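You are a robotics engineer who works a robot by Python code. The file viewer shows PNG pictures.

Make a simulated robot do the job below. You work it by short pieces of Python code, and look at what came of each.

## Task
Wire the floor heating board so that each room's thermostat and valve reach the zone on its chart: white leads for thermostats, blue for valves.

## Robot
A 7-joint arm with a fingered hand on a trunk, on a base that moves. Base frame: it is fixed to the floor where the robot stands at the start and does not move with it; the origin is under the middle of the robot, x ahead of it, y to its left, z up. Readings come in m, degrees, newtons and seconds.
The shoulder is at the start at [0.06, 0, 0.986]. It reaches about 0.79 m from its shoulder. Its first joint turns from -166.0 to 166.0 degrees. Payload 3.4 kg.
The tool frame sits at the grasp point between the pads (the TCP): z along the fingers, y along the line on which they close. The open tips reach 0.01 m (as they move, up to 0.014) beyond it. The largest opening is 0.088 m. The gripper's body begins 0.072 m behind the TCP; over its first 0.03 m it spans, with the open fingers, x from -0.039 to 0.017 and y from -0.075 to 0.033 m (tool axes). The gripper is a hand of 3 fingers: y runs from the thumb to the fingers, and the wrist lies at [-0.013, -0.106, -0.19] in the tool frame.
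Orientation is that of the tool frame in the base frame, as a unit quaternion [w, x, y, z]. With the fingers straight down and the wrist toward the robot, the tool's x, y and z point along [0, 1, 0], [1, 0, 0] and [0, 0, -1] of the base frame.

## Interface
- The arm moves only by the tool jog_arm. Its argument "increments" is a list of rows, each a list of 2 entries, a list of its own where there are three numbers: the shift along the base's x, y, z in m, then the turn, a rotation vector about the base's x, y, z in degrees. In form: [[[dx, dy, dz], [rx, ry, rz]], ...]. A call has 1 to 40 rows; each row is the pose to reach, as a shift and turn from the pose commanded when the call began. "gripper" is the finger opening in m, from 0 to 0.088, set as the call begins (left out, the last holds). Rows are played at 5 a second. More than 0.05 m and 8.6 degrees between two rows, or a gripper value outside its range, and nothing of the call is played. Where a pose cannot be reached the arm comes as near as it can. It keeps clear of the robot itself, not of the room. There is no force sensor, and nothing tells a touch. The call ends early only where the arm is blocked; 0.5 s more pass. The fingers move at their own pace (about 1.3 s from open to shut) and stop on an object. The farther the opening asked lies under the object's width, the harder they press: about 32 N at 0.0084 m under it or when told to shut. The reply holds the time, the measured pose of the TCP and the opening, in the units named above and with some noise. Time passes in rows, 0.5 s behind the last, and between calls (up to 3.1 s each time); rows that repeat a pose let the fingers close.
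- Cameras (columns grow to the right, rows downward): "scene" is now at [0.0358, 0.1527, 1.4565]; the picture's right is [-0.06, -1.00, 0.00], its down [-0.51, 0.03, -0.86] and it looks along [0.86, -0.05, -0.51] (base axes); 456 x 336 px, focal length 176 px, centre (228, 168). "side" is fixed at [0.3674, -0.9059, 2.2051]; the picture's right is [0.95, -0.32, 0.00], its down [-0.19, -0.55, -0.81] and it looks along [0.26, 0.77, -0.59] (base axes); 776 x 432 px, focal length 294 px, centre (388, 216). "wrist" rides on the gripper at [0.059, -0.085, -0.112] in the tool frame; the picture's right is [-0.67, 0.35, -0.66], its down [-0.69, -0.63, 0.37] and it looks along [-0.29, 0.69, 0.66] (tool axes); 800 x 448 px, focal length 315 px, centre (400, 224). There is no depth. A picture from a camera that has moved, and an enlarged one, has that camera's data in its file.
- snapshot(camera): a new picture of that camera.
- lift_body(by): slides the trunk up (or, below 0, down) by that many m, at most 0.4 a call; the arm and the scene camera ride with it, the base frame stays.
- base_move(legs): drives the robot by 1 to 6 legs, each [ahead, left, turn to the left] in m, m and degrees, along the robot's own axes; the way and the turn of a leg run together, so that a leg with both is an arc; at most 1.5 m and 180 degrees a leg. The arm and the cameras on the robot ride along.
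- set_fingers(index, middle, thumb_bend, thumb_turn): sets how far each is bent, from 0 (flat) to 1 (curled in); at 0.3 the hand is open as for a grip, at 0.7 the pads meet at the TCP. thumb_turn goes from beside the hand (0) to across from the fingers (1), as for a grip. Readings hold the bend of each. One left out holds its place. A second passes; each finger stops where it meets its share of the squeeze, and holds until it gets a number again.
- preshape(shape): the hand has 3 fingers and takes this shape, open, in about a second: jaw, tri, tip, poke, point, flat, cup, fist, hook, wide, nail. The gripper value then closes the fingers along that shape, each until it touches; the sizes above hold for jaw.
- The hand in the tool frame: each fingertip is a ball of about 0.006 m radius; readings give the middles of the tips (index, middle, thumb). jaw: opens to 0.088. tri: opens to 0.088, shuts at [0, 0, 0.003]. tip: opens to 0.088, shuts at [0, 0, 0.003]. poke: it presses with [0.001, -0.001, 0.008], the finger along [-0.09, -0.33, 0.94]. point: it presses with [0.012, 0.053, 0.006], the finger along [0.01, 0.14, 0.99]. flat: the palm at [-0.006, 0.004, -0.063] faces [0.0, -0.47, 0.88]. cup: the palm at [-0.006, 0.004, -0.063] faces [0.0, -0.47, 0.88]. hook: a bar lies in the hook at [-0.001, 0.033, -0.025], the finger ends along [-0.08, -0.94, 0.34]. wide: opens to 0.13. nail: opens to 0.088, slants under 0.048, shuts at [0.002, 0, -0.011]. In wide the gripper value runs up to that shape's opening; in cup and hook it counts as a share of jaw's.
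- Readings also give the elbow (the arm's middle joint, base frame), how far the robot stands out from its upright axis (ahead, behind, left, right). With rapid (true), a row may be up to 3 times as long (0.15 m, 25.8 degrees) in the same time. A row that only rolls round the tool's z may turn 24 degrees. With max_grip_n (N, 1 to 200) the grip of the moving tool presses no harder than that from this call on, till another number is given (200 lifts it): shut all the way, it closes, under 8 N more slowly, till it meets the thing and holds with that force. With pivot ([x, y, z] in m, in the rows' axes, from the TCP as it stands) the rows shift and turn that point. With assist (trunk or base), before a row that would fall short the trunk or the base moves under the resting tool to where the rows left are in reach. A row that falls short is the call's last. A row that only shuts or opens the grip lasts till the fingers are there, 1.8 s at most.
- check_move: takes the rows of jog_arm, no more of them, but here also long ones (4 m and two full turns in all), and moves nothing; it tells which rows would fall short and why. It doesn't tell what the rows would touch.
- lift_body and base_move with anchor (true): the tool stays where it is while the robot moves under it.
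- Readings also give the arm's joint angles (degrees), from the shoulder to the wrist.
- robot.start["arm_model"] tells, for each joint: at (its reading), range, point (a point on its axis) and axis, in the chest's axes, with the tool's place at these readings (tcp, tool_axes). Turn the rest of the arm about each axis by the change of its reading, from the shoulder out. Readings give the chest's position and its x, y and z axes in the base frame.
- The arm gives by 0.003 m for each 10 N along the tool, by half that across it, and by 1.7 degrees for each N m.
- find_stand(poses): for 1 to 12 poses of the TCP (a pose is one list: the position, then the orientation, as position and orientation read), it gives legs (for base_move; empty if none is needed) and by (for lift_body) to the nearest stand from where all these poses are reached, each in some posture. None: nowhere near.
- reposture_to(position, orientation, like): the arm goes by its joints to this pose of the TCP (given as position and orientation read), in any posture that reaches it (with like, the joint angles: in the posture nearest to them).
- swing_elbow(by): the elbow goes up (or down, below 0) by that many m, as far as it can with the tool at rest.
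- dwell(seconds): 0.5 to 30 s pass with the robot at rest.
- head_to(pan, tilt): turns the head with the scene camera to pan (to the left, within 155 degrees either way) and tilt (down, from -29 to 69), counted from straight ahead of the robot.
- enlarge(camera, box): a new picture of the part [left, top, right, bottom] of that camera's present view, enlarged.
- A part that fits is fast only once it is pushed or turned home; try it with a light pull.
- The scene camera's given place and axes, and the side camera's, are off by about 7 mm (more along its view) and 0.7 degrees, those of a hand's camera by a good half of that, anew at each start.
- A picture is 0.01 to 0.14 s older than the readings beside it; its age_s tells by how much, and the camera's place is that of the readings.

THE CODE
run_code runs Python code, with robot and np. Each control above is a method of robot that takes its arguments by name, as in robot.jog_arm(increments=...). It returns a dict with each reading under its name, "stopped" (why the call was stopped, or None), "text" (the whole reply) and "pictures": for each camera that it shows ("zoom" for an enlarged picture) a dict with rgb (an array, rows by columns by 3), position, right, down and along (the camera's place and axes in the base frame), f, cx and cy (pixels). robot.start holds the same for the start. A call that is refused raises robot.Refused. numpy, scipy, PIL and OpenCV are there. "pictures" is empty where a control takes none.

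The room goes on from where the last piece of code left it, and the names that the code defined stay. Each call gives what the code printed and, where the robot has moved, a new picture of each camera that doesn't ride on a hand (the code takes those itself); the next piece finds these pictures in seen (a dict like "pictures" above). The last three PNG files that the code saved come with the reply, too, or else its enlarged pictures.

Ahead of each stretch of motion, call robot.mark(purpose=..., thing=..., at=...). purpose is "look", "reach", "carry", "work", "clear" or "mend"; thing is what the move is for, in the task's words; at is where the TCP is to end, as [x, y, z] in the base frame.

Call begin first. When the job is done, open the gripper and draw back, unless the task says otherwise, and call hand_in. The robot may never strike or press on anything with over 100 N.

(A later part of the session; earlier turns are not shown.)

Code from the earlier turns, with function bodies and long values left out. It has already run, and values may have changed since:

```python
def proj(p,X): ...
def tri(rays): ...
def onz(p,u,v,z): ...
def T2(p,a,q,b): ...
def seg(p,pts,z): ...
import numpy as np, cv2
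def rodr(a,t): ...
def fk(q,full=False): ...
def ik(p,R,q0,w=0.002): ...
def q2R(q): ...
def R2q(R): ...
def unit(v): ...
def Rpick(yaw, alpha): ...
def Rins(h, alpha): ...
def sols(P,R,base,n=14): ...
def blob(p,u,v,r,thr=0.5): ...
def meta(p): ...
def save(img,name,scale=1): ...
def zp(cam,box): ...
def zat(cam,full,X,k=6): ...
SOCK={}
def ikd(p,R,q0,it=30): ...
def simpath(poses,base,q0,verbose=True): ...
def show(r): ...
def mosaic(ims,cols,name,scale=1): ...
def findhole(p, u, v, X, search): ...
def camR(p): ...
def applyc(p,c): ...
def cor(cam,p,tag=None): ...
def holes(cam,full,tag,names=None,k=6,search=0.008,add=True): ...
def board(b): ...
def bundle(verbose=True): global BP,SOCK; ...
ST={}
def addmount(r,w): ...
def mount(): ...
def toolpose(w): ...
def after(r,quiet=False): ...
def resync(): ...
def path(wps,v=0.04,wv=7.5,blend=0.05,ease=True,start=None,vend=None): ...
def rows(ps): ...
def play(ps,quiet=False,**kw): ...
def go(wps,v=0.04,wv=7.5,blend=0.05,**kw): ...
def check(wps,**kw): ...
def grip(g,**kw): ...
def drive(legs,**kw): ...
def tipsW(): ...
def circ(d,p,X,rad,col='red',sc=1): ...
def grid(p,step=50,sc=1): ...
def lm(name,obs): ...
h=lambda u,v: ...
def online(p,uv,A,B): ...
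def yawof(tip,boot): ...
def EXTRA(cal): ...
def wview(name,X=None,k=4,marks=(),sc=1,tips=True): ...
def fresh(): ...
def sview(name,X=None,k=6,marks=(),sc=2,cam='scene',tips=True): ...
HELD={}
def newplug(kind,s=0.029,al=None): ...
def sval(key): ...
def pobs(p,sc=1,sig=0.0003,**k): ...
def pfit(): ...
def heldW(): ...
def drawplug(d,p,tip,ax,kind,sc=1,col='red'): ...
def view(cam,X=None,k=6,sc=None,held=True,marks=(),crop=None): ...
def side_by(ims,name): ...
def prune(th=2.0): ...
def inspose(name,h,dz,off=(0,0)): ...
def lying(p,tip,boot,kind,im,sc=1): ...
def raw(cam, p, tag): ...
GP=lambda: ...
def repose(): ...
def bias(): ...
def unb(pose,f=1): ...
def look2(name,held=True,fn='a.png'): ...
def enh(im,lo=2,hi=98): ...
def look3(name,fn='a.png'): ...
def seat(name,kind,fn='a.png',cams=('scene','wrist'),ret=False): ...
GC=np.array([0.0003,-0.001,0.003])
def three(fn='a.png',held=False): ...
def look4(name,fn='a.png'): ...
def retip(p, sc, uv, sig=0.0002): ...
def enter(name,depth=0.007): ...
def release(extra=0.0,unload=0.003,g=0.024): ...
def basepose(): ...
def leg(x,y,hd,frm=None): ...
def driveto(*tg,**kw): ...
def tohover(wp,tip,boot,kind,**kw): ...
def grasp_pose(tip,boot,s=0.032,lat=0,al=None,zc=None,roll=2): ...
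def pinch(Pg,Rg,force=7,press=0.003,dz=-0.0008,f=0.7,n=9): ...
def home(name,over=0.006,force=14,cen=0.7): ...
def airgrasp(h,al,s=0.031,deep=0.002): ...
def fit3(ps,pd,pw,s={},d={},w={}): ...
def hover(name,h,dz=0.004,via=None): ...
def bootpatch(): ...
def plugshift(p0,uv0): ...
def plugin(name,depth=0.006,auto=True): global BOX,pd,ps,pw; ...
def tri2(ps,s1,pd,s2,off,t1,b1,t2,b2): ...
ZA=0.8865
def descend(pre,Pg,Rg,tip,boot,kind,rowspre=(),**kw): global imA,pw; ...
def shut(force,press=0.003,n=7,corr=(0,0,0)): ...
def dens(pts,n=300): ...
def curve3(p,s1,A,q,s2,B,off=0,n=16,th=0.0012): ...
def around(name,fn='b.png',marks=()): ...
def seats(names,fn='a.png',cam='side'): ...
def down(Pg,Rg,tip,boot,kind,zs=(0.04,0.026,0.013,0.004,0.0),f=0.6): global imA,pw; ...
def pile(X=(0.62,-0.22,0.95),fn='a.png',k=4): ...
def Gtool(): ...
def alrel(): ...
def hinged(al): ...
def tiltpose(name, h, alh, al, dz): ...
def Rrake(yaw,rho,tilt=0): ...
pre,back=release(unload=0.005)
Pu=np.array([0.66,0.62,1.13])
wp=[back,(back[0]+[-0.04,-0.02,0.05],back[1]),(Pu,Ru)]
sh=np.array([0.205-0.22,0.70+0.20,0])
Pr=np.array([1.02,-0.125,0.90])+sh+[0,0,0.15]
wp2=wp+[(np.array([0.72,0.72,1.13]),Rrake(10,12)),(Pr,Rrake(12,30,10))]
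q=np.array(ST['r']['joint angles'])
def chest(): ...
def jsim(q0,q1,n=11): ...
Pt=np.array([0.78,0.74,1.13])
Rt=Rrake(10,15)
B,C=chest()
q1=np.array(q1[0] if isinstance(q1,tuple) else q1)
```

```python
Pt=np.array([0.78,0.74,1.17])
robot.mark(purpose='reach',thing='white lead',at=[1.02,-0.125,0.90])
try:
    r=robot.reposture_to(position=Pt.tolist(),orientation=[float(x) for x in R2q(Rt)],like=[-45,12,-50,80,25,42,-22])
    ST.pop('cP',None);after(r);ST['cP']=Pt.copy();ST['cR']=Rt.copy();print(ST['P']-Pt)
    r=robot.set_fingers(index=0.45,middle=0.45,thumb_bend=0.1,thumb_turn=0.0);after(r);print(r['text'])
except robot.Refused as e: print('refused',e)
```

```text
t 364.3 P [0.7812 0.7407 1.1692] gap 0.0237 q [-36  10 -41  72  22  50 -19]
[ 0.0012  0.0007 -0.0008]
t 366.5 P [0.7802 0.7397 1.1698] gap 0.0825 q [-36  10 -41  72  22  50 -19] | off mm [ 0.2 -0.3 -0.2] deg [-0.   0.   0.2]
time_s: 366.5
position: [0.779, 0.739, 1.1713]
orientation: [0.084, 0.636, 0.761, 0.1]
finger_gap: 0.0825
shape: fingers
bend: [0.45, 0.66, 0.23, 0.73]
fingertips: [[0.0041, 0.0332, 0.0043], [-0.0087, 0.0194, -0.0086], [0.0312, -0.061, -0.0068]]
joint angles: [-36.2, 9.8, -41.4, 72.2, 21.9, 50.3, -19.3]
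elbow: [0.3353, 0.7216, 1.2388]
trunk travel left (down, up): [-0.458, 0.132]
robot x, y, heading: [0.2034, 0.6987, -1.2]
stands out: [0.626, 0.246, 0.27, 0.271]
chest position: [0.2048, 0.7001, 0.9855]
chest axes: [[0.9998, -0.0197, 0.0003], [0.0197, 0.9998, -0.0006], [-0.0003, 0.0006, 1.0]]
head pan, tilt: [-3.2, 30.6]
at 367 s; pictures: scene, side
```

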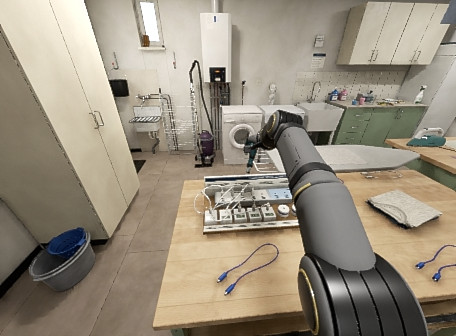

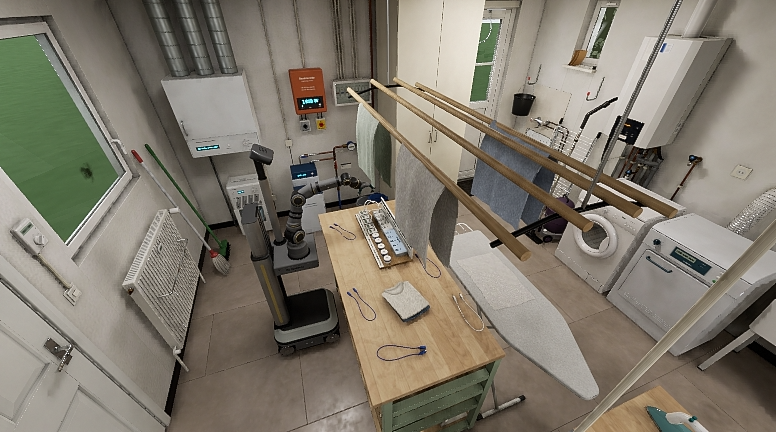

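```python
driveto((0.215,-0.21,-1.0));print(ST['r']['bend'],ST['r']['fingertips'])
_,a=view('scene',np.array([0.95,-0.12,0.9]),k=4,crop=(456,336),sc=2,held=False);a.save('a.png')
ft=np.array(ST['r']['fingertips'])
for rho in (22,26,30):
    R_=Rrake(12,rho,8);w=(R_@ft.T).T;cam=R_@np.array([0.059,-0.085,-0.112]);wr=R_@np.array([-0.013,-0.106,-0.19])
    print(rho,np.round(w-w[0],3).tolist(),'cam',np.round(cam-w[0],3),'wrist',np.round(wr-w[0],3))
```

```text
t 372.3 P [ 0.7949 -0.1784  1.1699] gap 0.1191 q [-36  10 -41  72  22  50 -19]
base [ 0.2206 -0.2264 -0.2742]
[0.45, 0.45, 0.04, 0.05] [[0.0041, 0.0332, 0.0043], [-0.0093, 0.0327, 0.003], [0.0888, -0.0367, -0.0728]]
22 [[0.0, 0.0, 0.0], [0.001, -0.013, -0.001], [-0.103, 0.065, 0.055]] cam [-0.158  0.026  0.07 ] wrist [-0.195 -0.06   0.126]
26 [[0.0, 0.0, 0.0], [0.001, -0.013, -0.001], [-0.107, 0.064, 0.049]] cam [-0.162  0.025  0.06 ] wrist [-0.203 -0.061  0.111]
30 [[0.0, 0.0, 0.0], [0.001, -0.013, -0.001], [-0.11, 0.064, 0.043]] cam [-0.166  0.024  0.049] wrist [-0.21  -0.063  0.096]
at 372 s; pictures: scene, side, a.png
```

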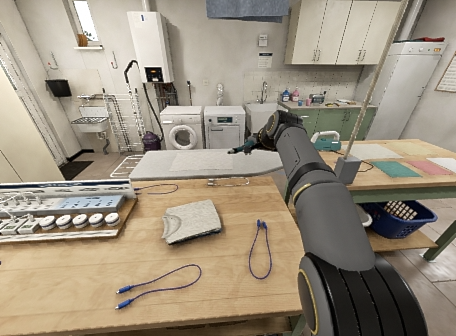

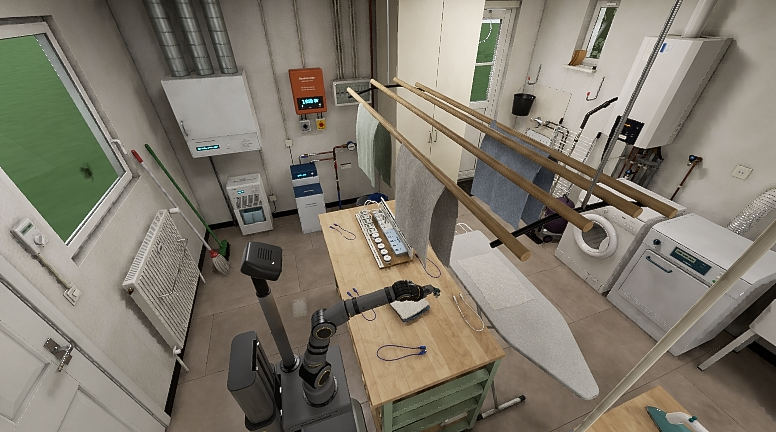

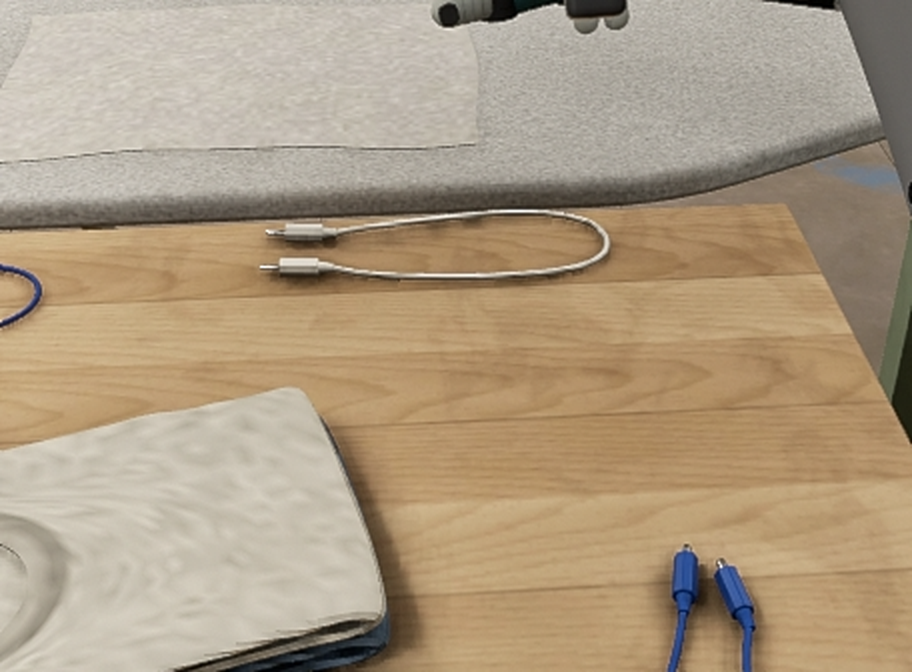

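```python
it=(ft[0]+ft[1])/2
def rk(x,y,z,yaw,rho,tilt=4):
    R_=Rrake(yaw,rho,tilt);return np.array([x,y,z])-R_@it,R_
wp=[rk(1.035,-0.125,0.96,10,27),rk(1.055,-0.12,0.915,10,28),rk(1.055,-0.12,0.90,10,28)]
drag=[rk(1.055,-0.12,0.887,10,28),rk(0.98,-0.132,0.887,10,22),rk(0.845,-0.155,0.887,10,12)]
r=check(wp+drag)
if 'every row' in r['text']:
    go(wp,blend=0.02);print(np.round(tipsW(),4))
    _=pile((0.98,-0.12,0.9),k=6)
```

```text
every row is in reach
fingertips at the last pose, as now bent (base frame): [[0.844, -0.148, 0.887], [0.845, -0.162, 0.887], [0.749, -0.078, 0.952]]
t 375.8 P [ 1.0232 -0.1227  0.8857] gap 0.1196 q [-12  73 -21  30  51  16 -29] | off mm [-0.9 -1.6 -2.3] deg [-0.1 -0.2  0.1]
[[ 1.0536 -0.1148  0.8978]
 [ 1.0546 -0.1282  0.8978]
 [ 0.9447 -0.0455  0.9402]]
at 376 s; pictures: scene, side, a.png
```

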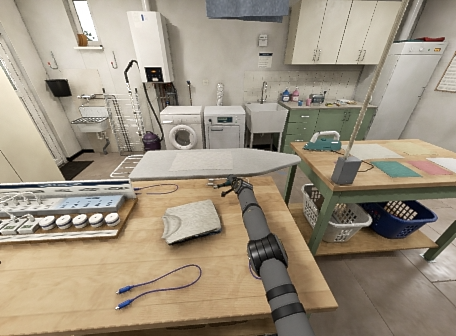

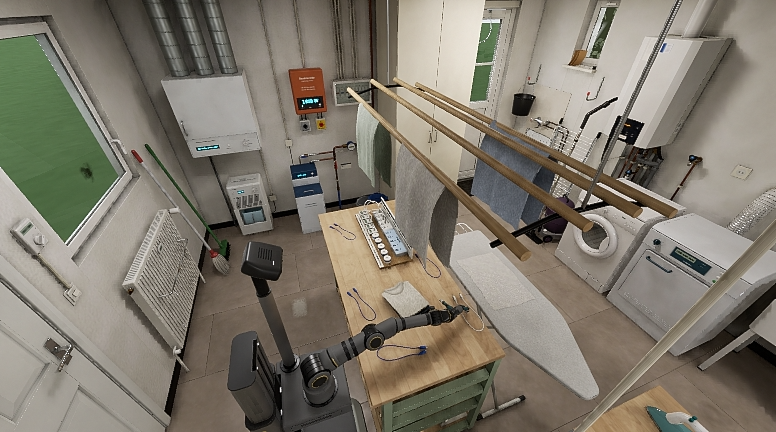

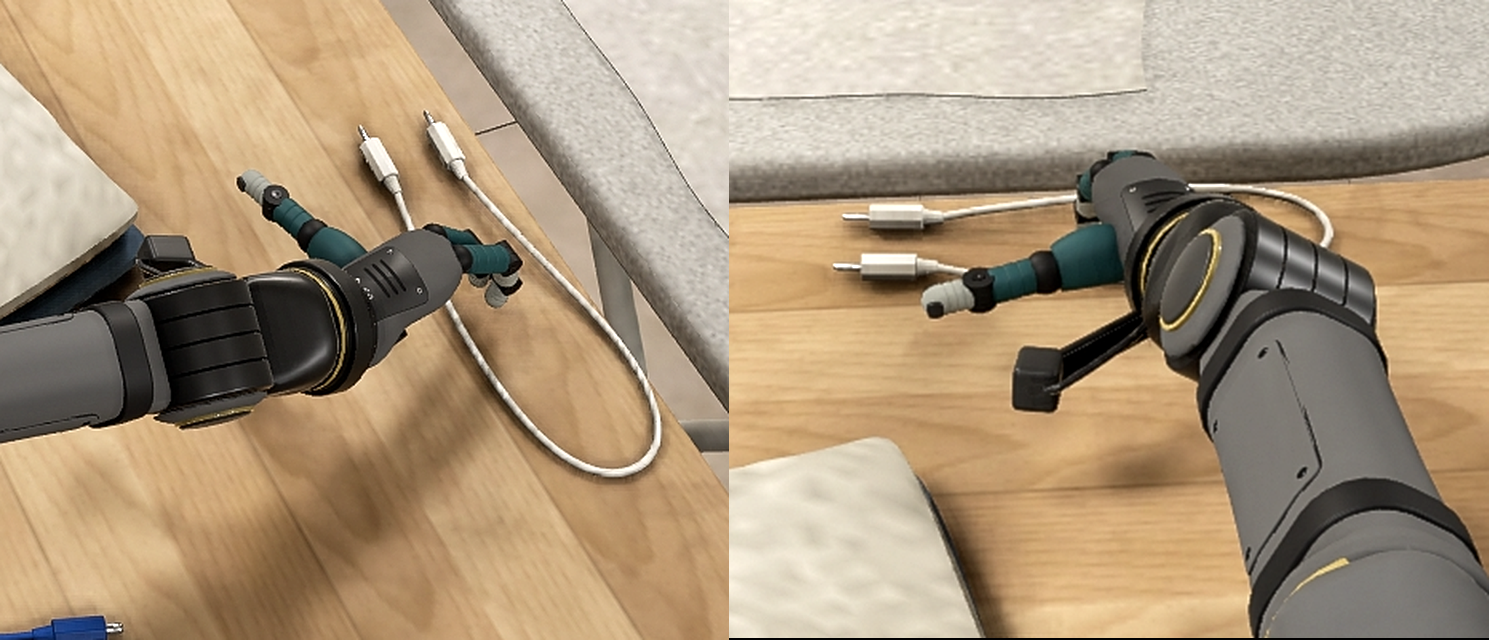

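```python
drag=[rk(1.054,-0.12,0.8885,10,28),rk(1.0,-0.135,0.888,10,20),rk(0.85,-0.158,0.888,10,12)]
robot.mark(purpose='work',thing='white lead',at=drag[-1][0].tolist())
ps_=[rk(1.055,-0.12,0.892,10,28),drag[0]];ps_+=path(drag[1:],start=ps_[-1],v=0.02,blend=0.02)
play(ps_);print(np.round(tipsW(),4));ps,pd=pile((0.92,-0.15,0.9),k=6)
```

```text
t 379.1 P [ 0.8153 -0.1593  0.8871] gap 0.1196 q [ -6  22  -2 105  55   6 -54] | off mm [-1.6  0.2  2.2] deg [-0.  -0.   0.1]
[[ 0.8479 -0.1511  0.8899]
 [ 0.8499 -0.1642  0.8915]
 [ 0.7533 -0.0783  0.957 ]]
at 379 s; pictures: scene, side, a.png
```

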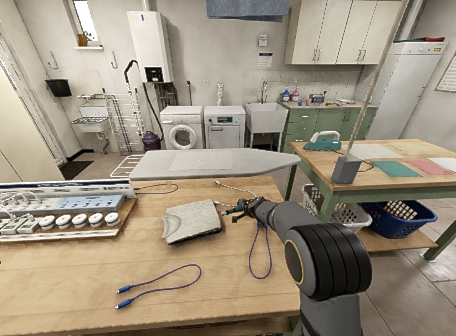

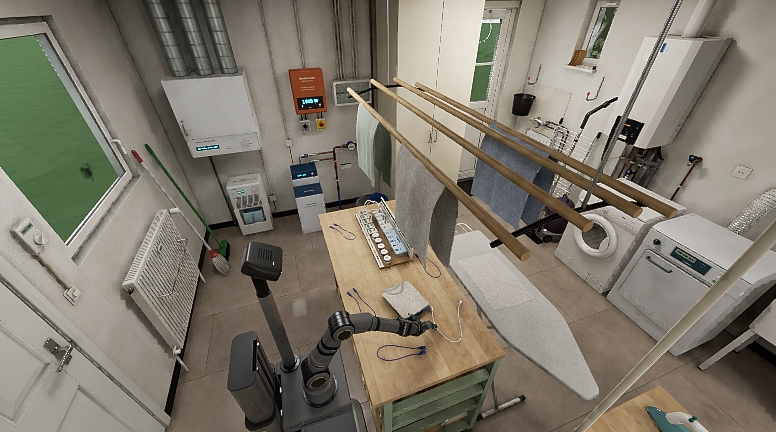

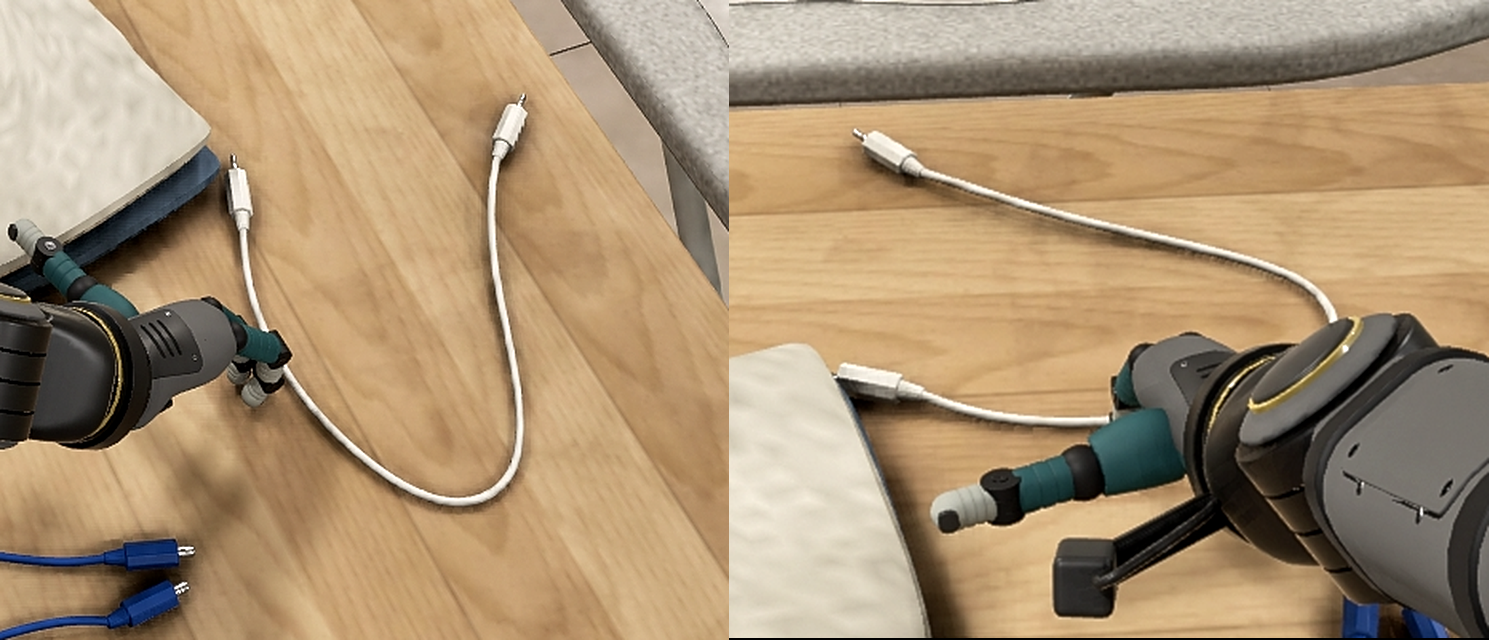

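```python
tip,boot=tri2(pd,1.6,ps,1.9,729,(233,154),(243,231),(828,373),(923,394))
tip=onz(pd,233/1.6,155/1.6,ZA);boot=onz(pd,243/1.6,231/1.6,ZA);print(tip,boot,yawof(tip,boot),np.linalg.norm(tip-boot))
def mgrasp(tip,boot,s=0.031,al=44,roll=2):
    d=unit((tip-boot)*[1,1,0]);R=Rpick(yawof(tip,boot)-180,-al);G=tip-d*s;G[2]=ZA
    R=rodr(-d,np.radians(roll))@R;return G-R@GC,R
Pg,Rg=mgrasp(tip,boot);print(Pg,Rg,Rg.T@unit(tip-boot))
print(grasp_pose(tip,boot)[1][2,1],Rg[2,1])
c0=ST['cP'].copy()
wp=[(c0+[0.0,0,0.03],ST['cR']),(Pg+[0,0,0.065],Rg)]
r=check(wp+[(Pg,Rg),(Pg+[-0.02,-0.02,0.12],Rpick(-105,-52)),(np.array([0.68,-0.15,1.37]),Rpick(-95,-72))])
for yw in (0,-15,15):
    print(yw,[s_[0] for s_ in sols(SOCK['T2']+[0,0,0.018],Rpick(yw,46),(0.2,0.85,0.985),n=8)])
```

```text
[ 0.901  -0.0304  0.8925] [ 0.889  -0.0711  0.8868] len 0.0428 yaw 73.6 err 2.4 0.6
[ 0.905  -0.0245  0.8865] [ 0.8886 -0.0715  0.8865] 70.80585937419393 0.049753045710085944
[ 0.8949 -0.0563  0.8885] [[ 0.2136  0.9438  0.2521]
 [ 0.6873 -0.3286  0.6478]
 [ 0.6942  0.0349 -0.7189]] [ 0.7193 -0.      0.6947]
0.03489949670250097 0.03489949670250096
every row is in reach
fingertips at the last pose, as now bent (base frame): [[0.713, -0.148, 1.374], [0.714, -0.153, 1.361], [0.64, -0.189, 1.479]]
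0 [[-10, 26, -34, 98, 81, 63, -169], [-38, 61, -86, 98, -63, -97, 17], [-107, -84, -78, 98, -61, 48, -85], [39, 24, 25, 98, 59, 47, -162], [-107, -84, -78, 98, 119, -48, 95], [-23, 32, -52, 98, -91, -71, 11], [74, 67, 90, 98, -35, 37, -100], [-1, 24, -23, 98, 77, 60, -168]]
-15 [[-20, 20, -39, 107, 87, 47, -164], [6, 16, -9, 107, 79, 39, -163], [-37, 28, -60, 107, 95, 55, -164], [77, 58, 88, 107, -51, 23, -70], [49, 20, 41, 107, -118, -28, 24], [-16, 19, -34, 107, 85, 45, -164], [49, 20, 40, 107, 62, 28, -156]]
15 [[-111, -67, -95, 86, -18, 52, -124], [8, 31, -17, 86, 69, 74, -171], [151, -72, 89, 86, -54, -115, 14], [49, 36, 39, 86, -140, -58, 21], [151, -72, 89, 86, -54, -115, 14], [34, 32, 18, 86, 53, 64, -165]]
at 379 s; pictures: scene, side
```

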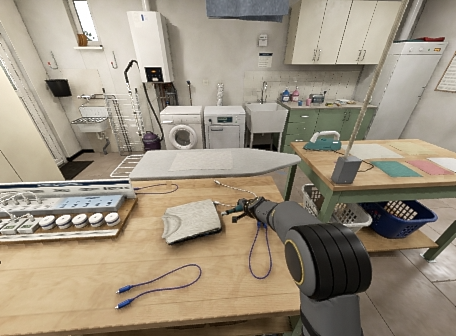

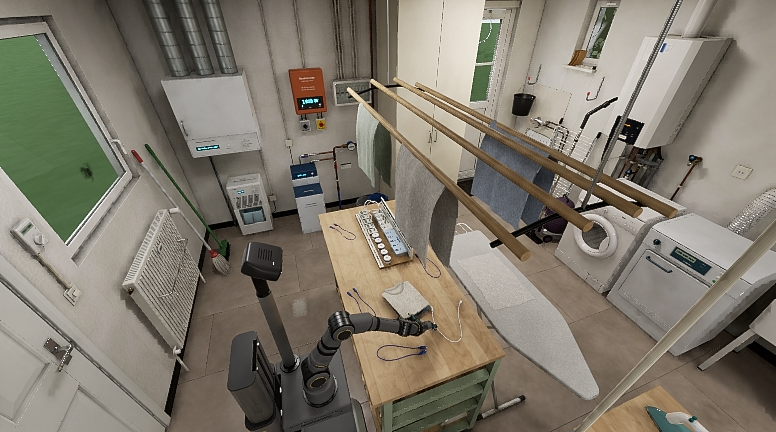

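```python
robot.mark(purpose='reach',thing='white lead',at=Pg.tolist())
go(wp,blend=0.02)
r=robot.preshape(shape='tip');after(r);print(r['fingertips'],r['bend'])
pw,b=view('wrist',(tip+boot)/2,k=2.5);lying(pw,tip,boot,'w',b)
pd,c=view('side',(tip+boot)/2,crop=(112,112),sc=4,held=False);lying(pd,tip,boot,'w',c,4)
side_by([b,c],'a.png')
```

```text
t 381.4 P [ 0.8948 -0.0576  0.9525] gap 0.1197 q [-19  35 -14  82  68  18 -12] | off mm [-0.1 -1.3 -1. ] deg [-0.1 -0.2  0.1]
t 382.3 P [ 0.895  -0.0576  0.9524] gap 0.0879 q [-19  35 -14  82  68  18 -13] | off mm [ 0.1 -1.3 -1.1] deg [-0.1 -0.3  0.1]
[[-0.0002, 0.049, 0.0019], [-0.008, -0.004, -0.0375], [0.001, -0.0512, 0.0011]] [0.3, 0.92, 0.3, 0.96]
at 382 s; pictures: scene, side, a.png
```

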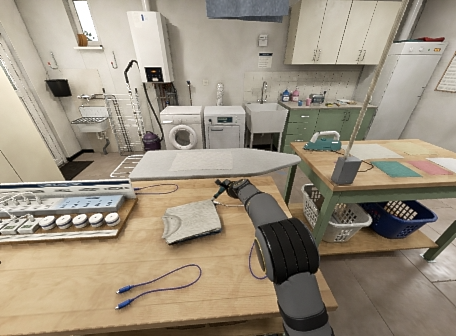

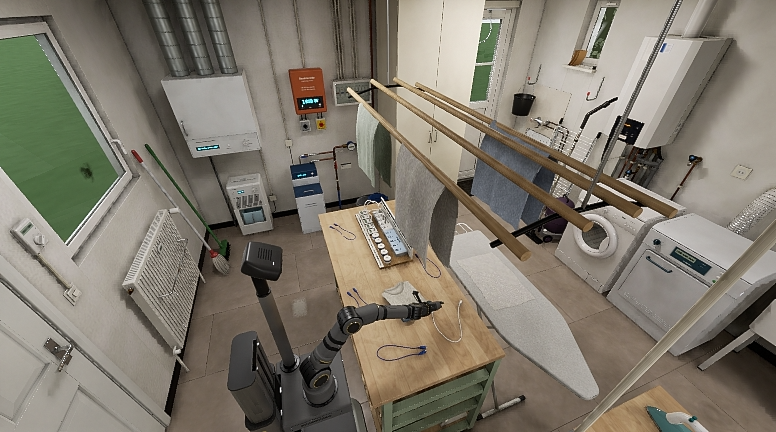

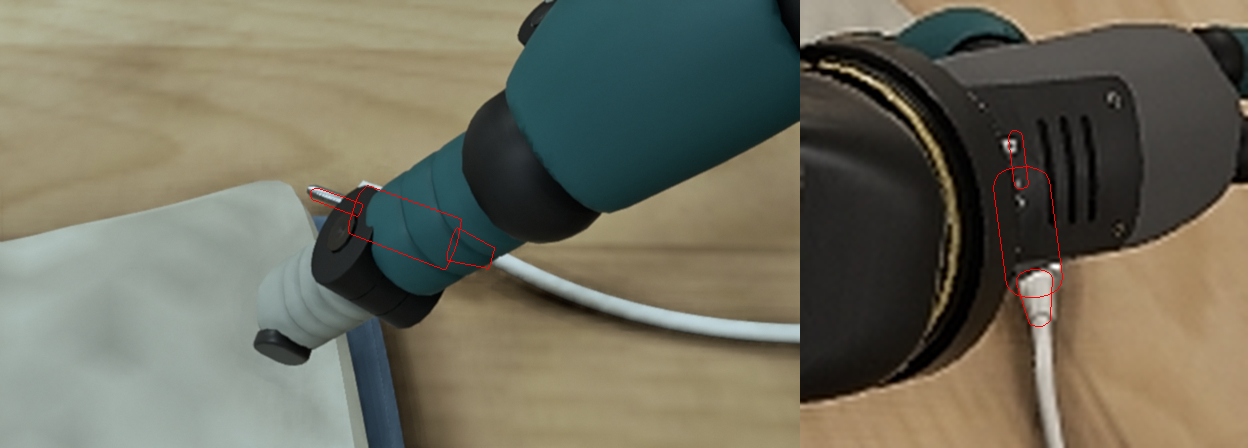

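```python
b_=(ST['P']-ST['cP'])*0.6;b_[2]=0.0005
play([(Pg-b_+[0,0,z],Rg) for z in (0.063,0.06,0.055,0.049,0.041,0.03,0.017,0.007,0.002,0)],gripper=0.023);e=ST['P']-Pg
print(np.round(tipsW(),4),'err',np.round(e*1e3,1))
pw,imA=view('wrist',GP(),k=4,crop=(450,448),held=False);lying(pw,tip,boot,'w',imA)
_,a=view('scene',(tip+boot)/2,crop=(112,112),sc=4,held=False);side_by([imA,a],'a.png')
```

```text
t 385.0 P [ 0.8942 -0.0565  0.8883] gap 0.0231 q [ -7  40   3  84  91  10 -44] | off mm [-0.7 -1.   0.3] deg [-0.1 -0.1  0.1]
[[ 0.9111 -0.0602  0.8861]
 [ 0.8799 -0.0861  0.9114]
 [ 0.8779 -0.0485  0.8875]] err [-0.7 -0.2 -0.2]
at 385 s; pictures: scene, side, a.png
```

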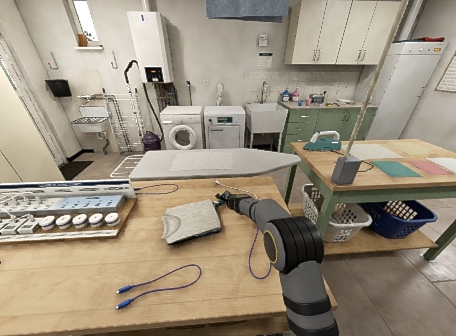

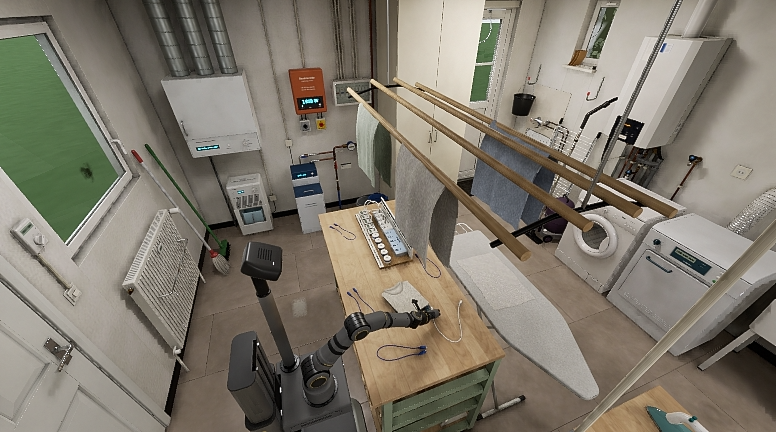

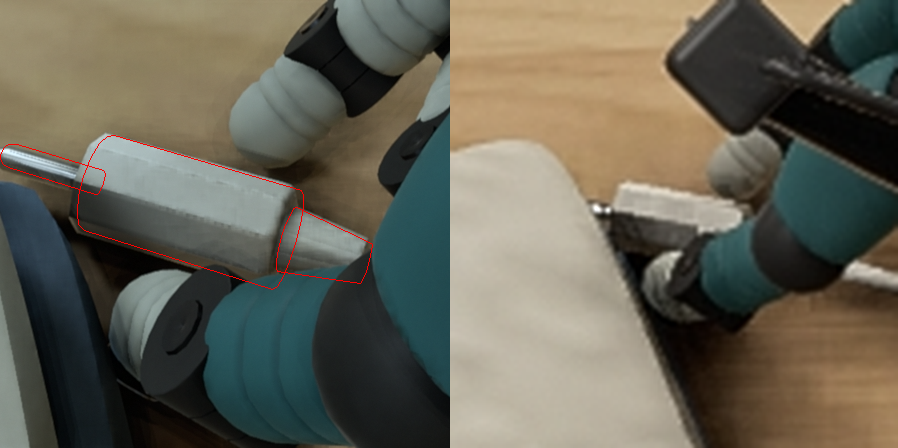

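```python
d_=unit((tip-boot)*[1,1,0]);print(shut(10,corr=d_*0.0015))
```

```text
t 386.8 P [ 0.8936 -0.0539  0.889 ] gap 0.0098 q [ -7  41   4  84  93  10 -46] | off mm [-1.7  0.1  4. ] deg [ 0.1 -0.5 -0. ]
[[0.001, 0.0088, 0.0023], [-0.0062, -0.0034, -0.0461], [0.0022, -0.0109, 0.0021]] [ 0.9027 -0.0547  0.8884] [ 0.8844 -0.0475  0.8886] gap 0.0197
True
at 387 s; pictures: scene, side, a.png
```

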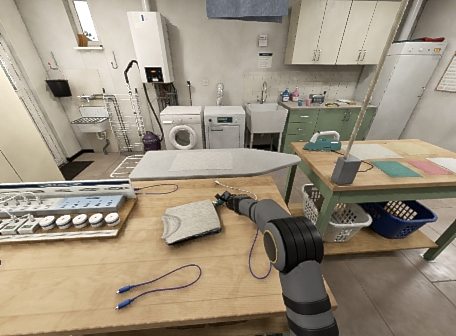

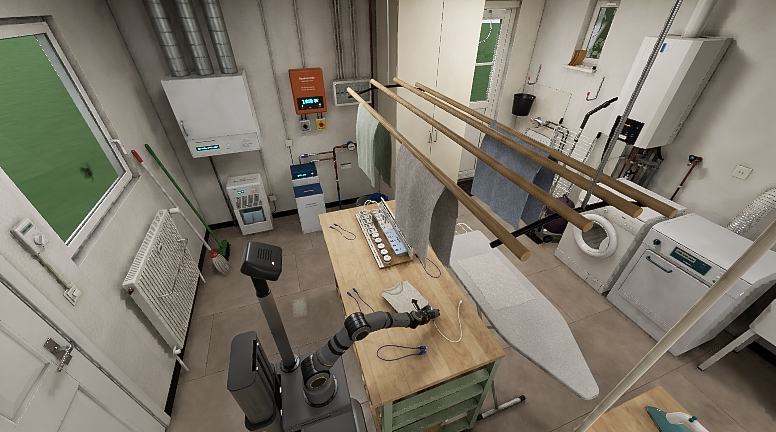

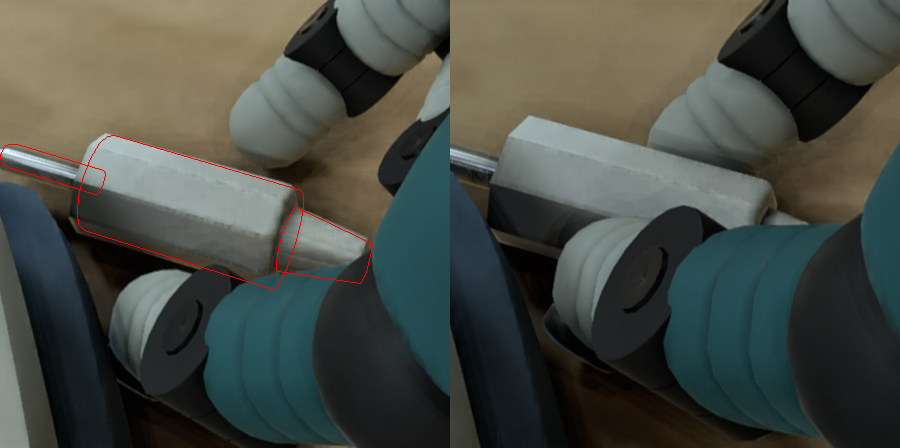

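```python
def mplug(kind,s,al):
    newplug(kind,s,al);HELD['d0']=HELD['d0']*[-1,1,1];HELD['d']=HELD['d0'].copy();HELD['tip']=GC+HELD['d']*s
mplug('w',0.031,44);print(HELD)
c0=ST['cP'].copy()
robot.mark(purpose='carry',thing='white lead',at=(SOCK['T2']+[0,0,0.02]).tolist())
ps_=[(c0+[0,0,0.006],Rg),(c0+[0,-0.002,0.016],Rg)]
ps_+=path([(c0+[-0.003,-0.015,0.07],Rpick(-107,-48)),(np.array([0.84,-0.085,1.17]),Rpick(-100,-62)),(np.array([0.745,-0.08,1.34]),Rpick(-95,-72)),(np.array([0.68,-0.09,1.385]),Rpick(-95,-74)),(np.array([0.62,-0.12,1.39]),Rpick(-95,-74))],start=ps_[-1],v=0.025,wv=6,blend=0.04)
r=robot.check_move(increments=rows(ps_));print(len(ps_),r['text'])
if 'every row' in r['text']:
    play(ps_);print(ST['r']['fingertips']);ps,pd=pile((0.72,-0.14,1.05),k=2.5)
    pw,b=view('wrist',GP(),k=3,held=True);b.save('b.png')
```

```text
{'kind': 'w', 'obs': [], 'd0': array([0.7193, 0.    , 0.6947]), 's0': 0.031, 'tip': array([ 0.0226, -0.001 ,  0.0245]), 'd': array([0.7193, 0.    , 0.6947])}
28 every row is in reach
fingertips at the last pose, as now bent (base frame): [[0.629, -0.118, 1.39], [0.613, -0.166, 1.396], [0.609, -0.117, 1.391]]
t 393.7 P [ 0.6212 -0.1198  1.3881] gap 0.0061 q [ -6 -13 -17  73  58  71  28] | off mm [ 1.2  0.2 -1.9] deg [ 0.1 -0.2  0.3]
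[[0.0006, 0.0082, 0.0041], [-0.0058, -0.0023, -0.0473], [0.0023, -0.012, 0.003]]
at 395 s; pictures: scene, side, a.png, b.png
```

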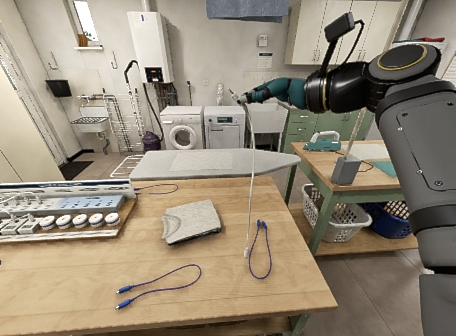

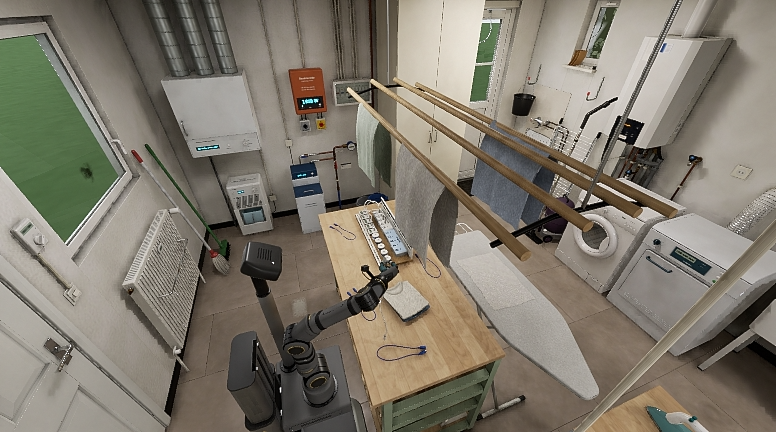

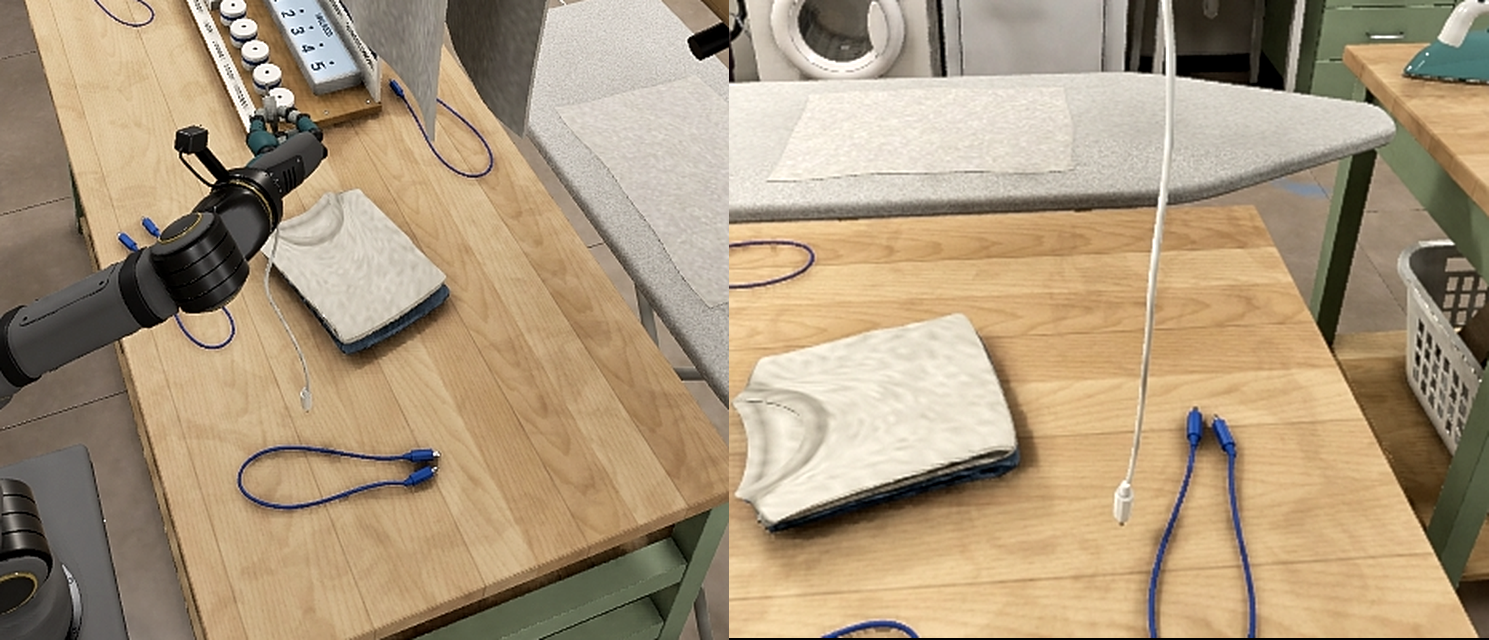

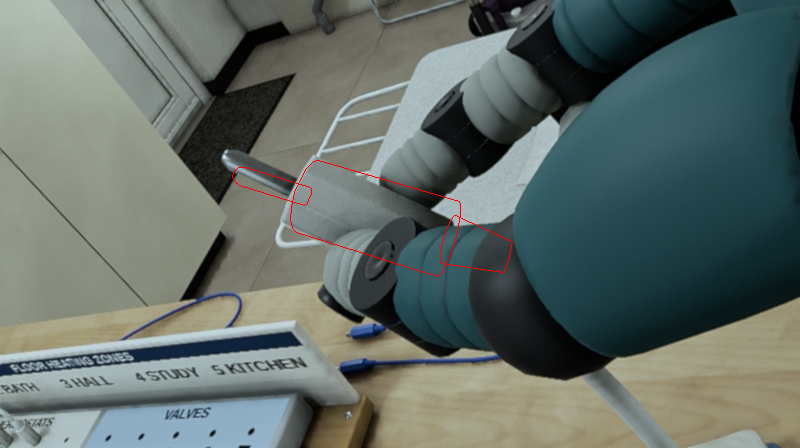

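```python
driveto((0.205,0.54,-1.0));print(ST['r']['fingertips'])
X=SOCK['T2']+[0.0,-0.02,0.02]
ps,a=view('scene',X,k=6,crop=(280,220),sc=2.6,held=False,marks=[SOCK['T2']])
pd,c=view('side',X,k=6,crop=(150,143),sc=4,held=False,marks=[SOCK['T2']])
side_by([enh(a,1,99.5),enh(c,1,99.5)],'a.png');print(a.size)
pw,b=view('wrist',GP()+ST['R']@HELD['d']*0.008,k=4.5,held=False);b.save('b.png')
```

```text
t 402.0 P [0.6075 0.6476 1.3886] gap 0.0085 q [ -6 -13 -17  73  58  71  28]
base [ 0.2057  0.5457 -1.0405]
[[0.0005, 0.0083, 0.0028], [-0.0058, -0.0023, -0.0473], [0.0022, -0.0119, 0.0019]]
(728, 572)
at 403 s; pictures: scene, side, a.png, b.png
```

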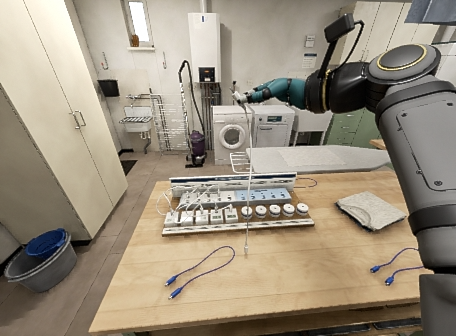

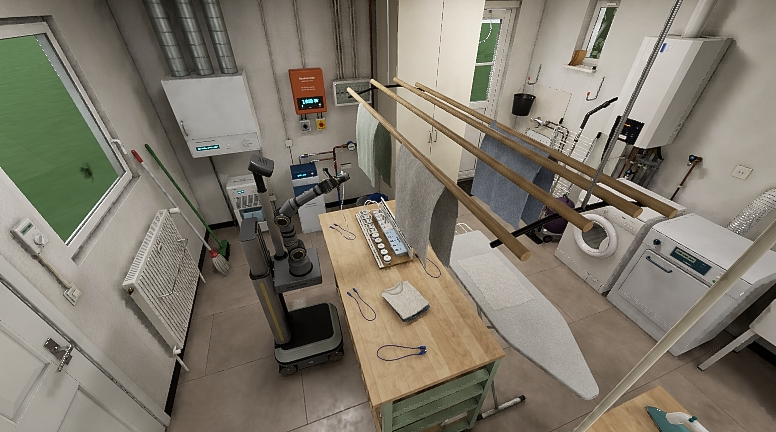

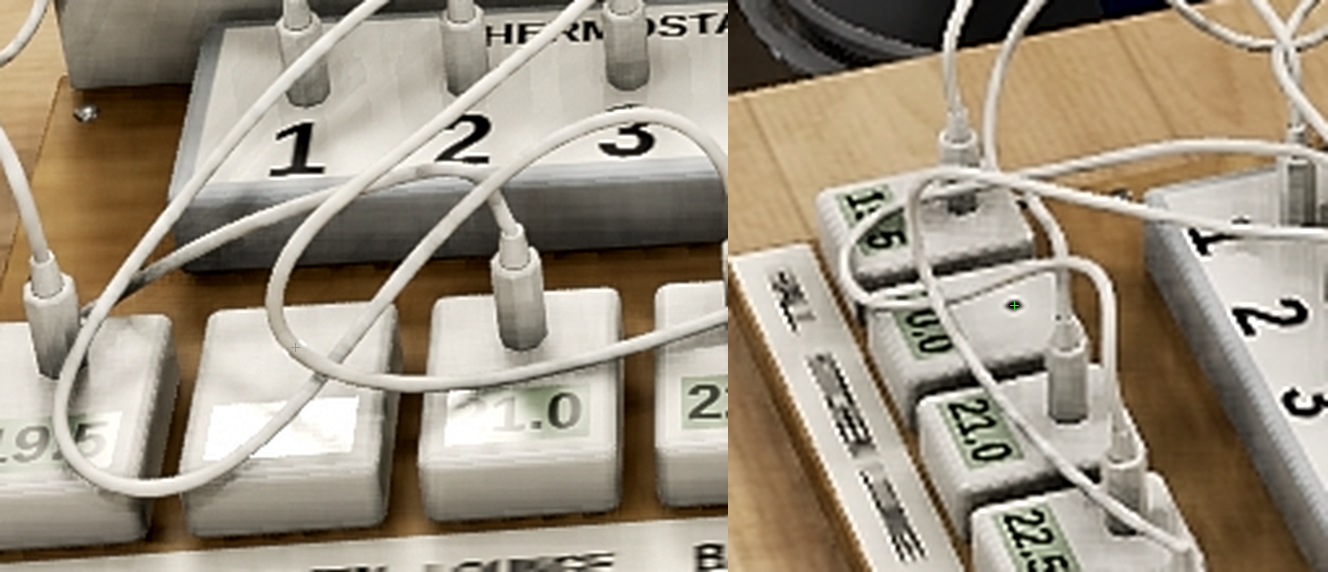

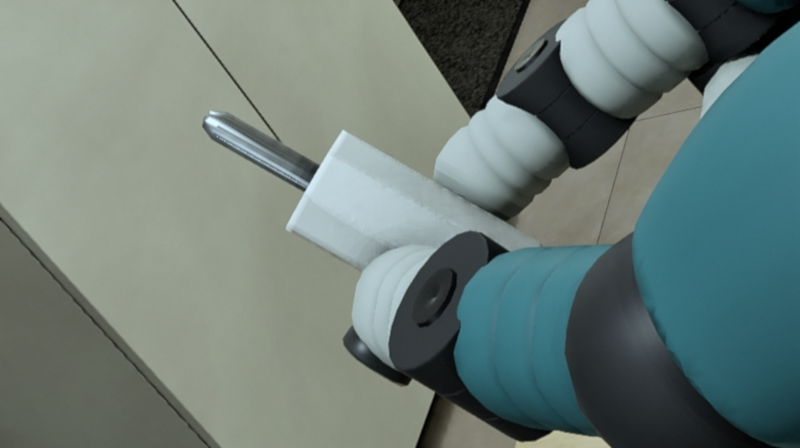

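```python
C2=([(380,0),(280,90),(170,210),(90,330),(62,410),(90,470),(160,487),(240,450),(320,375),(410,265),(500,175),(630,118),(710,150)],[(1328,160),(1200,145),(1080,168),(950,192),(870,218),(845,265),(865,298),(930,295),(1010,272),(1070,262),(1105,285),(1112,400)])
C4=([(590,0),(450,110),(330,205),(278,275),(285,335),(340,375),(430,385),(560,365),(728,315)],[(1328,235),(1200,222),(1080,195),(990,178),(935,183),(918,230),(940,310),(1000,410),(1090,490),(1190,550)])
C1=([(85,320),(170,260),(290,205),(420,172),(490,190),(510,230)],[(1020,0),(990,100),(1000,170),(1040,205),(1062,260),(1066,330)])
for A,B_ in (C2,C4,C1):
    for c_ in curve3(ps,2.6,A,pd,4,B_,off=728,n=18 if A is not C1[0] else 8): print([np.round((x-SOCK['T2'])*1e3).astype(int).tolist() for x in c_])
    print()
mplug('w',0.031,32)
pobs(pw,1,sig=0.0003,tip=(207,118));
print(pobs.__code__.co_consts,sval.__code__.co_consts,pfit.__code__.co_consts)
```

```text
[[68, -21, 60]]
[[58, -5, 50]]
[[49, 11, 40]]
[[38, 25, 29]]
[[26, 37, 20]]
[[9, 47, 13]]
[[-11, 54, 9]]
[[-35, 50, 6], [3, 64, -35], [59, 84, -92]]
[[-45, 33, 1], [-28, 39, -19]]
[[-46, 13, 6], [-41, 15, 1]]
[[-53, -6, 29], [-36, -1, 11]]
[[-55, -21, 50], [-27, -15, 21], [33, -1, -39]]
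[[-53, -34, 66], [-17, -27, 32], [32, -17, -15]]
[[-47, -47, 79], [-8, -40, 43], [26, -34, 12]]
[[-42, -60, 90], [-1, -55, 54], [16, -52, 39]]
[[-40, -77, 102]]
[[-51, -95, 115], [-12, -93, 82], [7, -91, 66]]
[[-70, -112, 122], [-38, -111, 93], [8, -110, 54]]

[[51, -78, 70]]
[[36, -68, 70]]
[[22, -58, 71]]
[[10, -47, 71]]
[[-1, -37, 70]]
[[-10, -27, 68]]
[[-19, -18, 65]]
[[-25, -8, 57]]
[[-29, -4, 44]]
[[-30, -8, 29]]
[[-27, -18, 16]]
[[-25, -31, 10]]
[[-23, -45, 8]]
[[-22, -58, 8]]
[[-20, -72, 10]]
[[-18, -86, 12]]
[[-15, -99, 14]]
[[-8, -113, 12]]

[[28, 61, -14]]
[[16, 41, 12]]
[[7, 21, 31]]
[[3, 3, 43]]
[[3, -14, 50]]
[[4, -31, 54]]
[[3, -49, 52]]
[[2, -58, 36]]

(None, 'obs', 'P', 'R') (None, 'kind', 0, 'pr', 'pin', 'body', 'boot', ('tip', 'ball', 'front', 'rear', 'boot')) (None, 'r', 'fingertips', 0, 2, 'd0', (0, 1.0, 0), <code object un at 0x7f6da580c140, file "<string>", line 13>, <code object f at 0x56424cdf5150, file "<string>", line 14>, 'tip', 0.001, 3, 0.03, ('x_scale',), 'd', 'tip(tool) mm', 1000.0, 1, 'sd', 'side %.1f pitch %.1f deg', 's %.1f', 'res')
at 403 s; pictures: none, as the robot has not moved
```

```python
def mir(): return HELD['d0'][0]>0
def alrel(): return np.degrees(np.arctan2(HELD['d'][2],abs(HELD['d'][0])))
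def Rbase(h,al): return Rpick(h,90-al) if mir() else Rins(h,al)
def upright(R,dt):
    d=R@dt;dn=np.array([0,0,-1.]);c=np.cross(d,dn)
    return R if np.linalg.norm(c)<1e-6 else rodr(unit(c),np.arccos(np.clip(d@dn,-1,1)))@R
def inspose(name,h,dz,off=(0,0)):
    R=upright(Rbase(h,alrel()),HELD['d']);return SOCK[name]+[off[0],off[1],dz]-R@HELD['tip'],R
def hinged(al):
    G=Gtool();Q=rodr([0,1,0],np.radians(al-alrel()));d=Q@HELD['d']
    if abs(np.degrees(np.arctan2(d[2],abs(d[0])))-al)>0.5: Q=Q.T;d=Q@HELD['d']
    return G+Q@(HELD['tip']-G),d
def tiltpose(name,h,alh,al,dz):
    R=upright(Rbase(h,alh),hinged(alh)[1]);return SOCK[name]+[0,0,dz]-R@hinged(al)[0],R
pobs(pw,1,sig=0.0003,front=(314,181));pfit();print(alrel())
P1,R1=inspose('T2',-5,0.085,(-0.013,0));print(P1,R1)
wp=[(np.array([0.595,0.565,1.36]),Rpick(-95,-74)),(np.array([0.595,0.57,1.30]),Rpick(-93,-66)),(np.array([0.62,0.64,1.21]),Rpick(-80,-25)),(np.array([0.68,0.73,1.13]),Rpick(-48,25)),(P1+[-0.02,-0.015,0.025],Rpick(-12,54)),(P1,R1)]
r=check(wp+[inspose('T2',-5,0.004,(-0.013,0)),inspose('T2',-5,-0.02)])
pp=path(wp+[inspose('T2',-5,-0.02)],v=0.08,wv=15);simpath([('%d'%i,p_,R_) for i,(p_,R_) in enumerate(pp)],(0.2057,0.5457,0.985,-1.0),np.array(ST['r']['joint angles']))
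```

```text
tip(tool) mm [28.4 -1.1 18.4] sd [0.7 1.4 2. ] side 2.2 pitch -5.5 deg s 31.4 res [-0.3  0.4  0.5 -0.6 -0.7  1.2  0.1  0.5 -0.5]
26.486201349652234
[0.7673 0.8309 1.0431] [[-0.4472  0.0871  0.8902]
 [ 0.0055  0.9955 -0.0946]
 [-0.8944 -0.0374 -0.4457]]
every row is in reach
fingertips at the last pose, as now bent (base frame): [[0.784, 0.839, 0.935], [0.742, 0.833, 0.965], [0.781, 0.819, 0.935]]
  0          [ -5 -14 -22  76  62  76  23] err 0.000 elbow [0.23 0.53 1.25]
  1          [ -5 -15 -28  84  60  81   9] err 0.000 elbow [0.23 0.53 1.24]
  2          [ -6 -15 -23  86  50  79   2] err 0.000 elbow [0.23 0.53 1.24]
  3          [ -8 -14 -17  84  39  77  -1] err 0.000 elbow [0.24 0.53 1.25]
  4          [-10 -12 -10  84  27  74  -3] err 0.000 elbow [0.25 0.54 1.25]
  5          [-12 -10  -4  84  18  69  -7] err 0.000 elbow [0.26 0.54 1.25]
  6          [-15  -8   1  84   9  64 -12] err 0.000 elbow [0.27 0.54 1.25]
  7          [-17  -5   6  85  -1  59 -15] err 0.000 elbow [0.28 0.55 1.25]
  8          [-20  -3  10  87 -12  53 -17] err 0.000 elbow [0.29 0.56 1.25]
  9          [-21  -1  11  92 -16  41 -24] err 0.000 elbow [0.29 0.56 1.25]
  10         [-22   2  12  96 -18  28 -34] err 0.000 elbow [0.3  0.57 1.24]
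  11         [-21   6  13  99 -16  15 -49] err 0.000 elbow [0.32 0.57 1.24]
  12         [-22  12  11 103 -22  -2 -55] err 0.000 elbow [0.35 0.58 1.23]
  13         [-34  20  -3 106 -18 -14 -59] err 0.000 elbow [0.37 0.61 1.22]
  14         [-35  23  -5 107 -16 -18 -60] err 0.000 elbow [0.38 0.62 1.21]
at 406 s; pictures: scene, side
```

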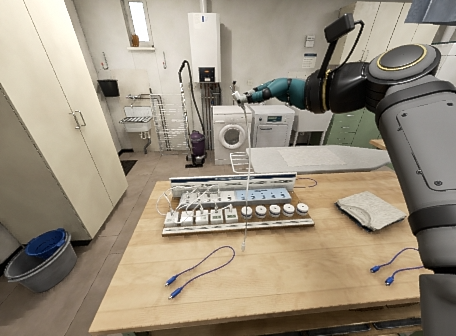

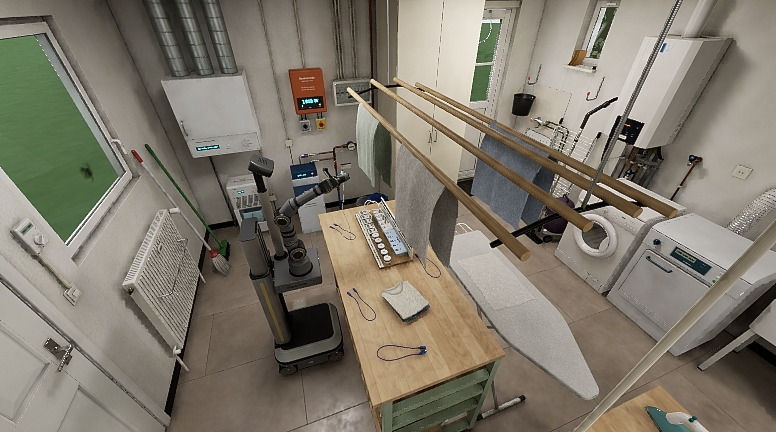

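```python
go(wp,v=0.03,wv=7,blend=0.03);print(ST['r']['fingertips']);ps,pd,pw=three(held=True)
_=pile((0.72,0.72,0.95),'b.png',k=4)
```

```text
t 415.3 P [0.7683 0.8328 1.0431] gap 0.0000 q [-15  12  19 101 -17  -1 -63] | off mm [1.  1.9 0. ] deg [ 0.4 -0.   0. ]
[[0.0031, 0.0015, 0.0031], [-0.0068, -0.0029, -0.0445], [-0.0014, -0.0042, 0.003]]
at 416 s; pictures: scene, side, a.png, b.png
```

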